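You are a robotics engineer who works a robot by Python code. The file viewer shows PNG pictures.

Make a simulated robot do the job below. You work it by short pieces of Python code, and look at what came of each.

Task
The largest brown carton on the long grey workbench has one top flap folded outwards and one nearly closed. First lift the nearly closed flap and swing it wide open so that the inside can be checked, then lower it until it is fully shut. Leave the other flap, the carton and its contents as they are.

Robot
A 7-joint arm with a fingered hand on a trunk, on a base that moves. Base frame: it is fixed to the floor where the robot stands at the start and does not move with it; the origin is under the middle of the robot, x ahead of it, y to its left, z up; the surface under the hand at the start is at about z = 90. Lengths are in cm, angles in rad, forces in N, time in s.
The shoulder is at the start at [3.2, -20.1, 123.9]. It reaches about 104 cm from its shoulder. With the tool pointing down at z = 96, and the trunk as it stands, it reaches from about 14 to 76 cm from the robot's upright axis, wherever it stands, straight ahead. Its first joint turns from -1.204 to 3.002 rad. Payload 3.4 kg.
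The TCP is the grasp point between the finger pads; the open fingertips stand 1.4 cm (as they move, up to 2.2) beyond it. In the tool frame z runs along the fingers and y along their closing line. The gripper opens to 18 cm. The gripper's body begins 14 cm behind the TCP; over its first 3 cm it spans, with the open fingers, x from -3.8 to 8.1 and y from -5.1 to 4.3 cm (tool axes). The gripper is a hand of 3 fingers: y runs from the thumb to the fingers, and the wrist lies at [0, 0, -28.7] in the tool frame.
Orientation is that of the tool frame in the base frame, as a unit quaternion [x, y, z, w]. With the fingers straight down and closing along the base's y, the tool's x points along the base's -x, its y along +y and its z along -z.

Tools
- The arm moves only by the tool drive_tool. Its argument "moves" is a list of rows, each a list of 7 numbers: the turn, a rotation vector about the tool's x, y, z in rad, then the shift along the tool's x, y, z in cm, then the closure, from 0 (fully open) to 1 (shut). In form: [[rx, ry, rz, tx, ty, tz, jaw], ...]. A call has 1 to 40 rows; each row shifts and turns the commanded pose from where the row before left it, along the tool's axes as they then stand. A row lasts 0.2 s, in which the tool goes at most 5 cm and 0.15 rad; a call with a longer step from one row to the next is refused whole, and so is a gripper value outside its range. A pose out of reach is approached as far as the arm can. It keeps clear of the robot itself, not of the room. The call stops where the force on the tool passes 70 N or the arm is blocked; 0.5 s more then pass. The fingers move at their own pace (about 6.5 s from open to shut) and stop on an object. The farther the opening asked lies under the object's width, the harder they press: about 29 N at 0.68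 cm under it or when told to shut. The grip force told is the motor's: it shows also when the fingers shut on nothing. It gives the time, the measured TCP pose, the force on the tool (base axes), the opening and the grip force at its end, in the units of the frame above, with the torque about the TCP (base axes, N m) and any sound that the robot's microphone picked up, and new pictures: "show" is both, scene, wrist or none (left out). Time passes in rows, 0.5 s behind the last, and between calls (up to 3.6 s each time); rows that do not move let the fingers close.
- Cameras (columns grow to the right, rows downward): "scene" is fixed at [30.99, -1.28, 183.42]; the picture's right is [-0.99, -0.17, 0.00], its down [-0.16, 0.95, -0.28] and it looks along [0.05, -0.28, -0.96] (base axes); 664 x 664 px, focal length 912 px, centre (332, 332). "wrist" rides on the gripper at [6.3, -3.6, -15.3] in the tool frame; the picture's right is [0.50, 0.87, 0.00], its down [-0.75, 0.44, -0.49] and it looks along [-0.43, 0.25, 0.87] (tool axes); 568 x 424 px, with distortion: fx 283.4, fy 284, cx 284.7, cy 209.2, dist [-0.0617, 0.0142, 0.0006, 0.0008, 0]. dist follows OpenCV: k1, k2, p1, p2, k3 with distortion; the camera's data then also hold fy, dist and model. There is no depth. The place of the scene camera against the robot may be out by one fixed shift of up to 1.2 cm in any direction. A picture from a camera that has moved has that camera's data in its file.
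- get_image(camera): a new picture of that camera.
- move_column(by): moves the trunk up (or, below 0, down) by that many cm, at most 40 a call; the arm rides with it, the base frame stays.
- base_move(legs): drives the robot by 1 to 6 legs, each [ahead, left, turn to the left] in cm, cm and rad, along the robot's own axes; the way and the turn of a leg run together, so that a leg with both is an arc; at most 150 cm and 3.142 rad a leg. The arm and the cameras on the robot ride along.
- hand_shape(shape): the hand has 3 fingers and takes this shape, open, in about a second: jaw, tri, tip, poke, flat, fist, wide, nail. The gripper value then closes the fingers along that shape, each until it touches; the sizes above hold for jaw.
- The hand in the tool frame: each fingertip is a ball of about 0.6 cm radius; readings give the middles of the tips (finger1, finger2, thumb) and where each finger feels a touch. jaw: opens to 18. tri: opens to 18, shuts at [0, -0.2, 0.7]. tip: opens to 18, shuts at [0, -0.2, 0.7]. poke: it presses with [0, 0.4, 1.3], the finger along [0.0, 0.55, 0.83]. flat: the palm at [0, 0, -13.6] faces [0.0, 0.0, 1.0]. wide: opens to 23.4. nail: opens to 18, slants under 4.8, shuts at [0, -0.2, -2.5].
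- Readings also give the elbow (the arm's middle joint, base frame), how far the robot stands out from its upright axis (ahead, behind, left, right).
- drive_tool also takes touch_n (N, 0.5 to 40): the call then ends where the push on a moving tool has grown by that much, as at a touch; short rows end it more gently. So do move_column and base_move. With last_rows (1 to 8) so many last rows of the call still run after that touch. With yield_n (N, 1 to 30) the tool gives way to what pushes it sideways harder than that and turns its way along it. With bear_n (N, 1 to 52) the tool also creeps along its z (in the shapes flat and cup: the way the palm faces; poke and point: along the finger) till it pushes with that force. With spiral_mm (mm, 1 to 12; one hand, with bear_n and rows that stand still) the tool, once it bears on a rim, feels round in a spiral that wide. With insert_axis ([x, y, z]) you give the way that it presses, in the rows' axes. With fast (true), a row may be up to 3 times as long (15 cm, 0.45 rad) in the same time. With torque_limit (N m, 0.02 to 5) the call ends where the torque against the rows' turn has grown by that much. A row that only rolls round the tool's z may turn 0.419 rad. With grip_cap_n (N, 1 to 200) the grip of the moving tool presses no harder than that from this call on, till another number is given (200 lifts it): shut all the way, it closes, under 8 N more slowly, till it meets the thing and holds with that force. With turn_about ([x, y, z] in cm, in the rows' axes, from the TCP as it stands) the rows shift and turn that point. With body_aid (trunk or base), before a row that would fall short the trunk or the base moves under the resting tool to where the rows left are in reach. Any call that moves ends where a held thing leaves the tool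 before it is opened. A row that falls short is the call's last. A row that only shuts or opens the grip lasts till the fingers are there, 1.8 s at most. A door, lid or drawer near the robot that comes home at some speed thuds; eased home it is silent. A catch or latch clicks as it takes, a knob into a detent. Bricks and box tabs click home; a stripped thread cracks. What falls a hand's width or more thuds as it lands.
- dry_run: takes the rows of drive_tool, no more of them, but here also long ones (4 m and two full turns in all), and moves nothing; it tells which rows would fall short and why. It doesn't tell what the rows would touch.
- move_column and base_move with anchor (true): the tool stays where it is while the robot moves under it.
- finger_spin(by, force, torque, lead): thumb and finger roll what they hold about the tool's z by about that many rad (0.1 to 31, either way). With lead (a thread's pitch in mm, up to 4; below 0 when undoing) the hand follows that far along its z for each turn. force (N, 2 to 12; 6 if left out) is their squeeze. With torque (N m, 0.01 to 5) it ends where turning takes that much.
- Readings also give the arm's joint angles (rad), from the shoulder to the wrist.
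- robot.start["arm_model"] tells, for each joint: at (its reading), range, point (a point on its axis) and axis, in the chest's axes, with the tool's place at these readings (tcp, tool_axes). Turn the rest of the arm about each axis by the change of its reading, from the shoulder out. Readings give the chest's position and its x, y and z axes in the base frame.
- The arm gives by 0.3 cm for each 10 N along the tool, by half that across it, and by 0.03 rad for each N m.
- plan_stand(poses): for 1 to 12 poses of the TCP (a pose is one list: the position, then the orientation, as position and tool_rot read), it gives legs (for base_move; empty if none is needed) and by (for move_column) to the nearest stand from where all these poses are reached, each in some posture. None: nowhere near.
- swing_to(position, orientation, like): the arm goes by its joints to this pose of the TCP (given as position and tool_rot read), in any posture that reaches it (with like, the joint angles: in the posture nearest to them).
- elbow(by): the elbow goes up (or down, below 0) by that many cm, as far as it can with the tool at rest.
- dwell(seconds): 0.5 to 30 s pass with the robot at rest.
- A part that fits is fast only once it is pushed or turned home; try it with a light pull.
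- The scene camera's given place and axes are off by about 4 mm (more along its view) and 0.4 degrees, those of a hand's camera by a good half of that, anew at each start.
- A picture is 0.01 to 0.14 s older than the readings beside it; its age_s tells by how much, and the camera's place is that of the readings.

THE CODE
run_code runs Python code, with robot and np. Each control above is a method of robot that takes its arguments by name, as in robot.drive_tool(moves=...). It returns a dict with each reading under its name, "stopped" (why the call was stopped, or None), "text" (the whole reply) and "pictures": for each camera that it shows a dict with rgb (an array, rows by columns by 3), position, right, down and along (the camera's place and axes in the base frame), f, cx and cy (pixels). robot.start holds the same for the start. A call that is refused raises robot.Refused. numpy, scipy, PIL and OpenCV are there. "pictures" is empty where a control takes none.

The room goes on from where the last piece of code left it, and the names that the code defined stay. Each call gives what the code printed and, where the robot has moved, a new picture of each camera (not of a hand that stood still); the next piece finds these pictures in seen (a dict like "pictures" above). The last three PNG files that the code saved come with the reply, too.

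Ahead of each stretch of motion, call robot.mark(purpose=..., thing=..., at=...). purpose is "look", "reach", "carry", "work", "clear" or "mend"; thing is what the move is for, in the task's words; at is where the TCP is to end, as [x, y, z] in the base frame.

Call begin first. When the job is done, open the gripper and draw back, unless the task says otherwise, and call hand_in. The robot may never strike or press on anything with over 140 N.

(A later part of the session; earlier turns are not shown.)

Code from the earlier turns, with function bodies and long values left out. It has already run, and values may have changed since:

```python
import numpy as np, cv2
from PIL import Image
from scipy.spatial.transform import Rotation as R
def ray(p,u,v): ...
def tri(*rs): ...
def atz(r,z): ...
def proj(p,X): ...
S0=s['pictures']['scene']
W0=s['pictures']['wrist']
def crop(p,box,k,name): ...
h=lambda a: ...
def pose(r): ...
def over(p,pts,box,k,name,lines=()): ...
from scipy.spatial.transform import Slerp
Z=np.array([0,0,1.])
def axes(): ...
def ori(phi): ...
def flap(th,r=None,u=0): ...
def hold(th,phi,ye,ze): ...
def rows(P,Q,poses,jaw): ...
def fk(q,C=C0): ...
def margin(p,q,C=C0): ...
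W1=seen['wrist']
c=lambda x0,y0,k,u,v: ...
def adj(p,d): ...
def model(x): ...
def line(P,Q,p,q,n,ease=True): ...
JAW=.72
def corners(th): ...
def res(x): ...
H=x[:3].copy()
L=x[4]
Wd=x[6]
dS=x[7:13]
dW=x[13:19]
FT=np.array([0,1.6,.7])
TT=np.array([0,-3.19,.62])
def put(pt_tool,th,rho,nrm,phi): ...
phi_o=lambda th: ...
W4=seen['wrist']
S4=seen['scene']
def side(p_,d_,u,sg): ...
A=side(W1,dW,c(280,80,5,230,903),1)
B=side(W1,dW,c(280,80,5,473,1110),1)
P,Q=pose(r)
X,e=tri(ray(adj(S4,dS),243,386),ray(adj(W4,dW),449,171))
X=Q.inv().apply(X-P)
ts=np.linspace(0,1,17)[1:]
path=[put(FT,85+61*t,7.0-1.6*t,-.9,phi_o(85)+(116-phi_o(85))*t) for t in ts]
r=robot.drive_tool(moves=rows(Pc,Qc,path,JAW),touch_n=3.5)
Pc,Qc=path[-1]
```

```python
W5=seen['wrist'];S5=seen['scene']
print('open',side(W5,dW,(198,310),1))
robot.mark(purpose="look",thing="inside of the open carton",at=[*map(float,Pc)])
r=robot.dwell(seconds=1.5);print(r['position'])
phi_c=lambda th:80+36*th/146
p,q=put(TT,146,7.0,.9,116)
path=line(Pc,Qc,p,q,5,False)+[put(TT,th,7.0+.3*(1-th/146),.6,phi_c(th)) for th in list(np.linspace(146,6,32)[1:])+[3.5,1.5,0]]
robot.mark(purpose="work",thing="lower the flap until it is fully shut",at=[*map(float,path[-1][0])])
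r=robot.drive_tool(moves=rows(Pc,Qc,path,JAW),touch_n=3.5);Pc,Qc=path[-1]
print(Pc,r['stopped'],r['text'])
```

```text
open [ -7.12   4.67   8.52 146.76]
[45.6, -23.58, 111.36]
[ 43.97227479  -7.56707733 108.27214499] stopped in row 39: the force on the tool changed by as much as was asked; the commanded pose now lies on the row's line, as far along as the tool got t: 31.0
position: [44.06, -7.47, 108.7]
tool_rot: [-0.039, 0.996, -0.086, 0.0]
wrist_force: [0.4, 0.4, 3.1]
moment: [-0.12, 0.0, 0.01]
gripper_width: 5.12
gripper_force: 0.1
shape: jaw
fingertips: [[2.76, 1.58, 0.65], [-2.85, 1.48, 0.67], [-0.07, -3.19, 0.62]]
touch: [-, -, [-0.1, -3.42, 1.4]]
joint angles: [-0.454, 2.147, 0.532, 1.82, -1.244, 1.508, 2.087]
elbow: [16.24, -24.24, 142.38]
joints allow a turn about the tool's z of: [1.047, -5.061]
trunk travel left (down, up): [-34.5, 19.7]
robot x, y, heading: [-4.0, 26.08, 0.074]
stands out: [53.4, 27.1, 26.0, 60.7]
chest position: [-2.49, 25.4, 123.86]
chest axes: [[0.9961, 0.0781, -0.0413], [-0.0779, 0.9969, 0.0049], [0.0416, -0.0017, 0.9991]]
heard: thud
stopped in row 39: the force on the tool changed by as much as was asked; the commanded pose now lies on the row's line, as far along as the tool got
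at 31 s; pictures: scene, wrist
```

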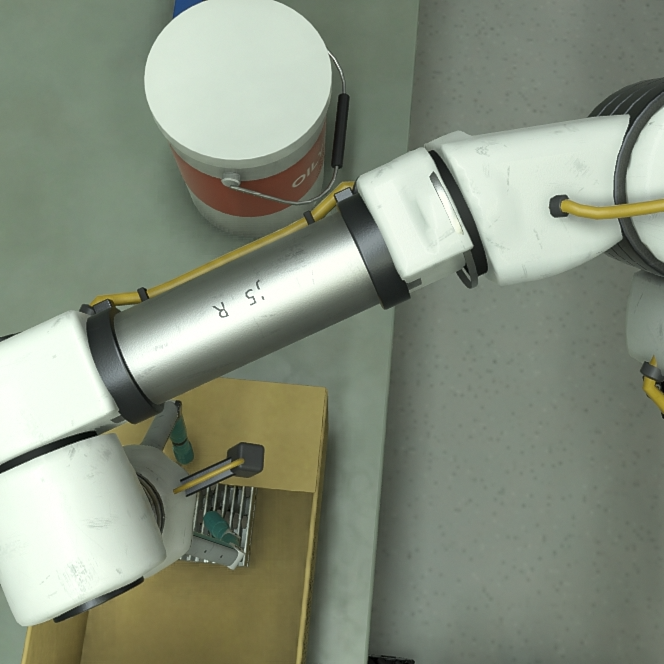

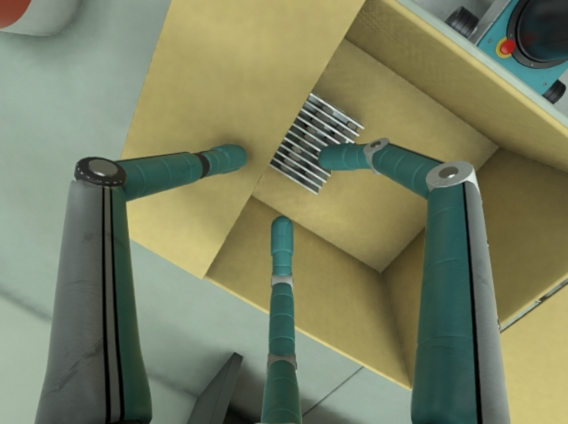

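```python
W6=seen['wrist'];S6=seen['scene']
print(side(W6,dW,(203,278),1))
over(adj(W6,dW),[flap(t,L,Wd/2) for t in (0,5,10)],(110,190,330,350),5,'a.png')
Image.fromarray(np.hstack([S0['rgb'][320:,:360],S6['rgb'][320:,:360]])).resize((1440,688),Image.BICUBIC).save('b.png')
```

```text
[ 9.07 -0.24  9.07 -1.53]
at 31 s; pictures: a.png, b.png
```

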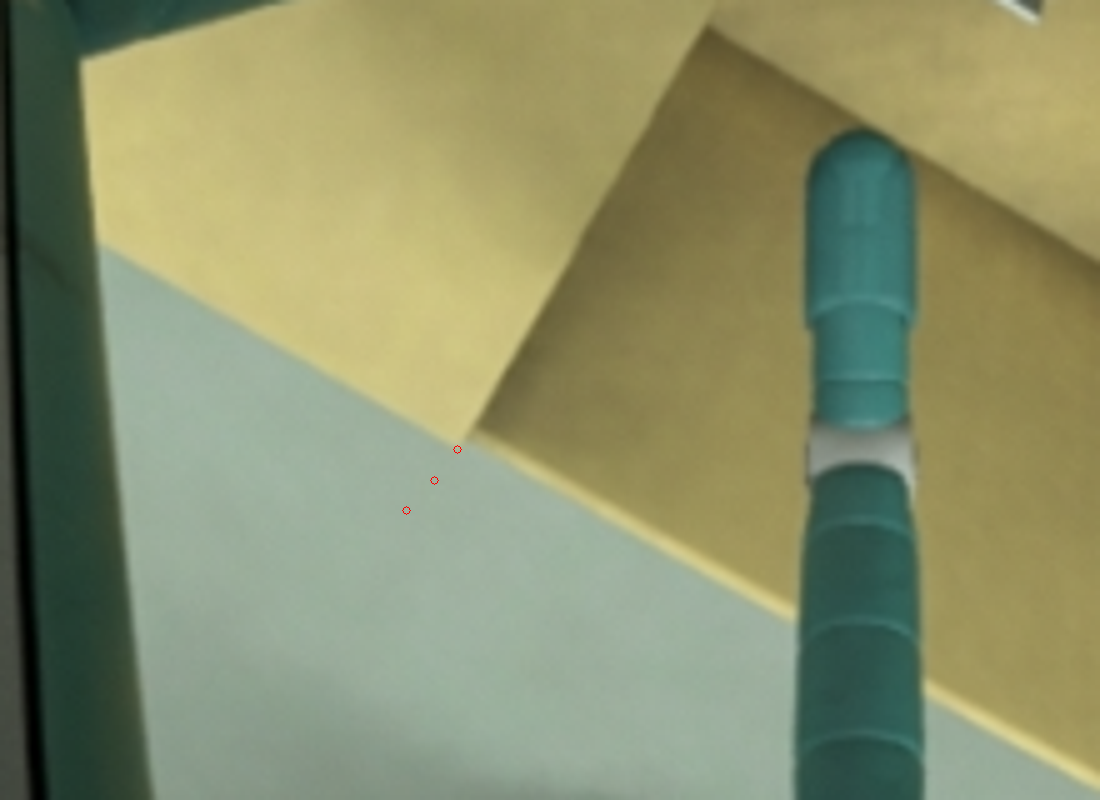

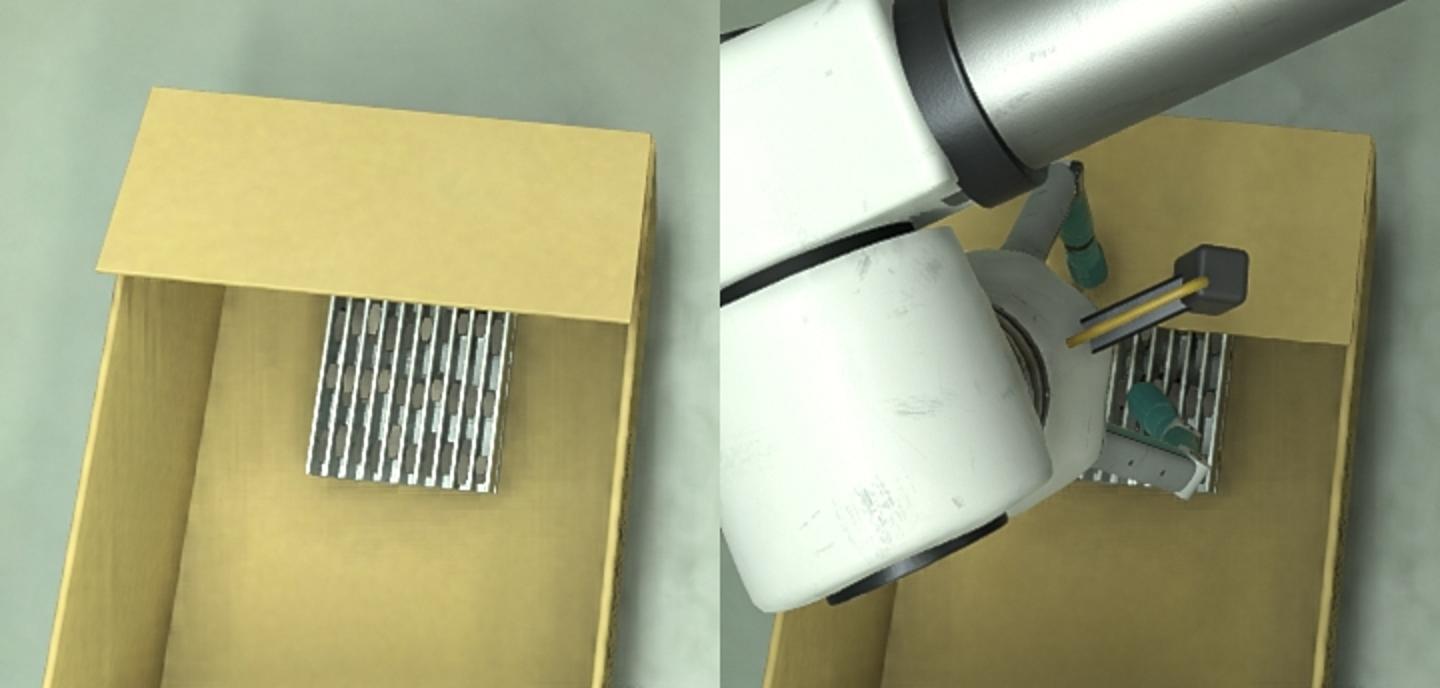

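```python
P,Q=pose(r);p=np.array([42.,-18,125]);q=ori(90);sl=Slerp([0,1],R.concatenate([Q,q]))
m=P+[0,0,11]
path=[]
for t in np.linspace(0,1,15)[1:]:
    t=.5*t+.5*t*t*(3-2*t);path.append(((1-t)**2*P+2*t*(1-t)*m+t*t*p,sl(t)))
robot.mark(purpose="clear",thing="shut flap of the carton",at=[*map(float,p)])
r=robot.drive_tool(moves=rows(P,Q,path,[JAW]*2+[0]*12));print(r['text'])
```

```text
t: 34.5
position: [41.9, -18.07, 125.04]
tool_rot: [-0.04, 0.999, 0.003, 0.002]
wrist_force: [0.6, 0.8, 0.7]
moment: [0.03, 0.0, -0.02]
gripper_width: 18.0
gripper_force: 0.0
shape: jaw
fingertips: [[8.33, 4.8, 0.79], [-8.21, 4.84, 0.88], [-0.01, -9.59, 0.69]]
joint angles: [-0.061, 2.103, 0.337, 1.454, -1.054, 1.813, 1.635]
elbow: [8.27, -26.08, 143.69]
joints allow a turn about the tool's z of: [1.571, -4.712]
trunk travel left (down, up): [-34.5, 19.7]
robot x, y, heading: [-3.99, 26.08, 0.074]
stands out: [51.6, 27.1, 26.0, 62.1]
chest position: [-2.57, 25.22, 123.85]
chest axes: [[0.9961, 0.0781, -0.0411], [-0.0779, 0.9969, 0.006], [0.0414, -0.0027, 0.9991]]
at 35 s; pictures: scene, wrist
```

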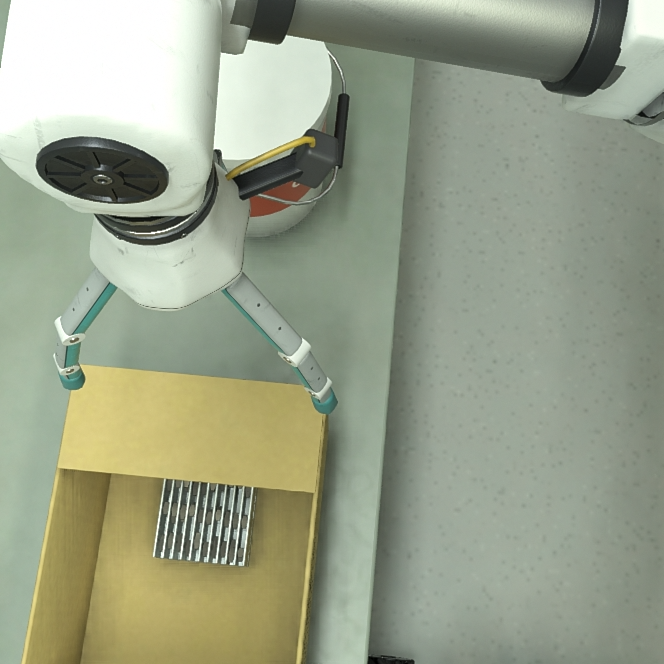

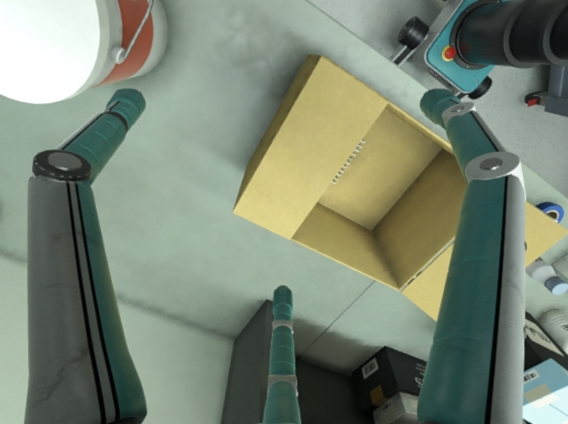

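```python
W7=seen['wrist'];S7=seen['scene'];a,b=axes()
over(adj(S7,dS),[flap(t,L,u) for t in (0,5,20) for u in (-Wd/2,Wd/2)],(30,350,350,520),4,'a.png')
over(adj(W7,dW),corners(0)+[H+37.9*b+4.42*Z-Wd/2*a,H+30.26*b-.11*Z+Wd/2*a],(220,40,568,330),4,'b.png')
print(side(W7,dW,(290,239),1),side(S7,dS,(58,467),1))
```

```text
[ 9.28 -0.35  9.28 -2.14] [ 8.93 -0.3   8.94 -1.94]
at 35 s; pictures: a.png, b.png
```

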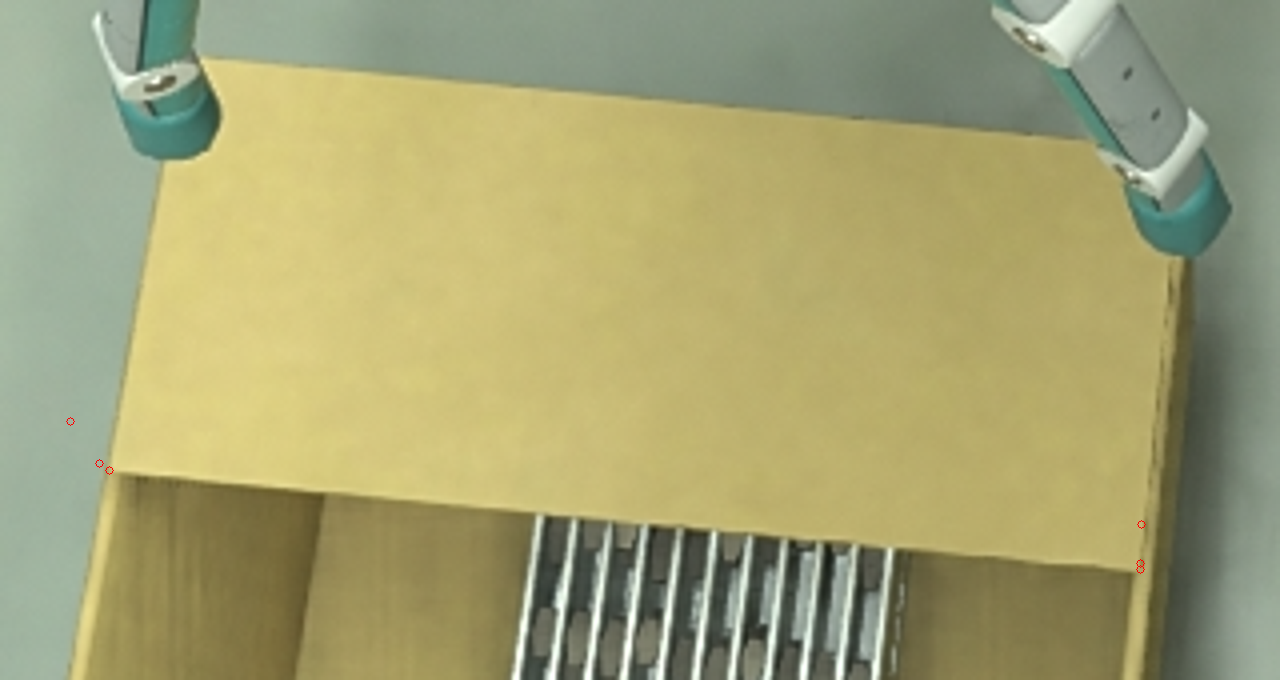

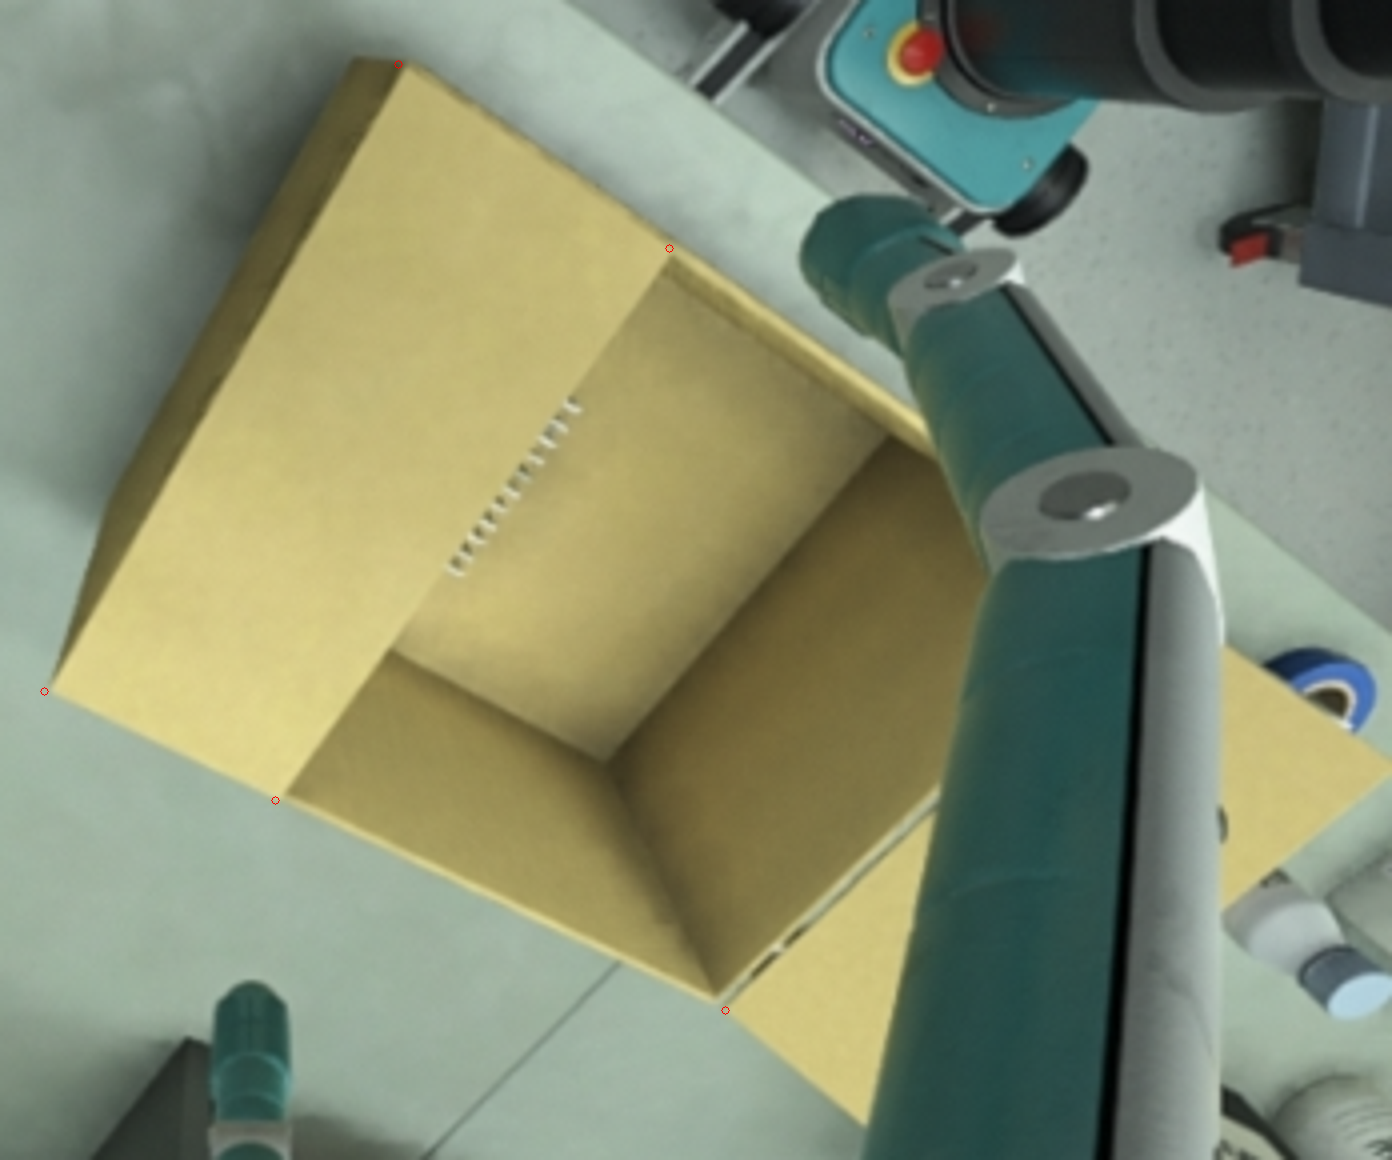

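Request:
hand_in()

```text
Handed in.
```

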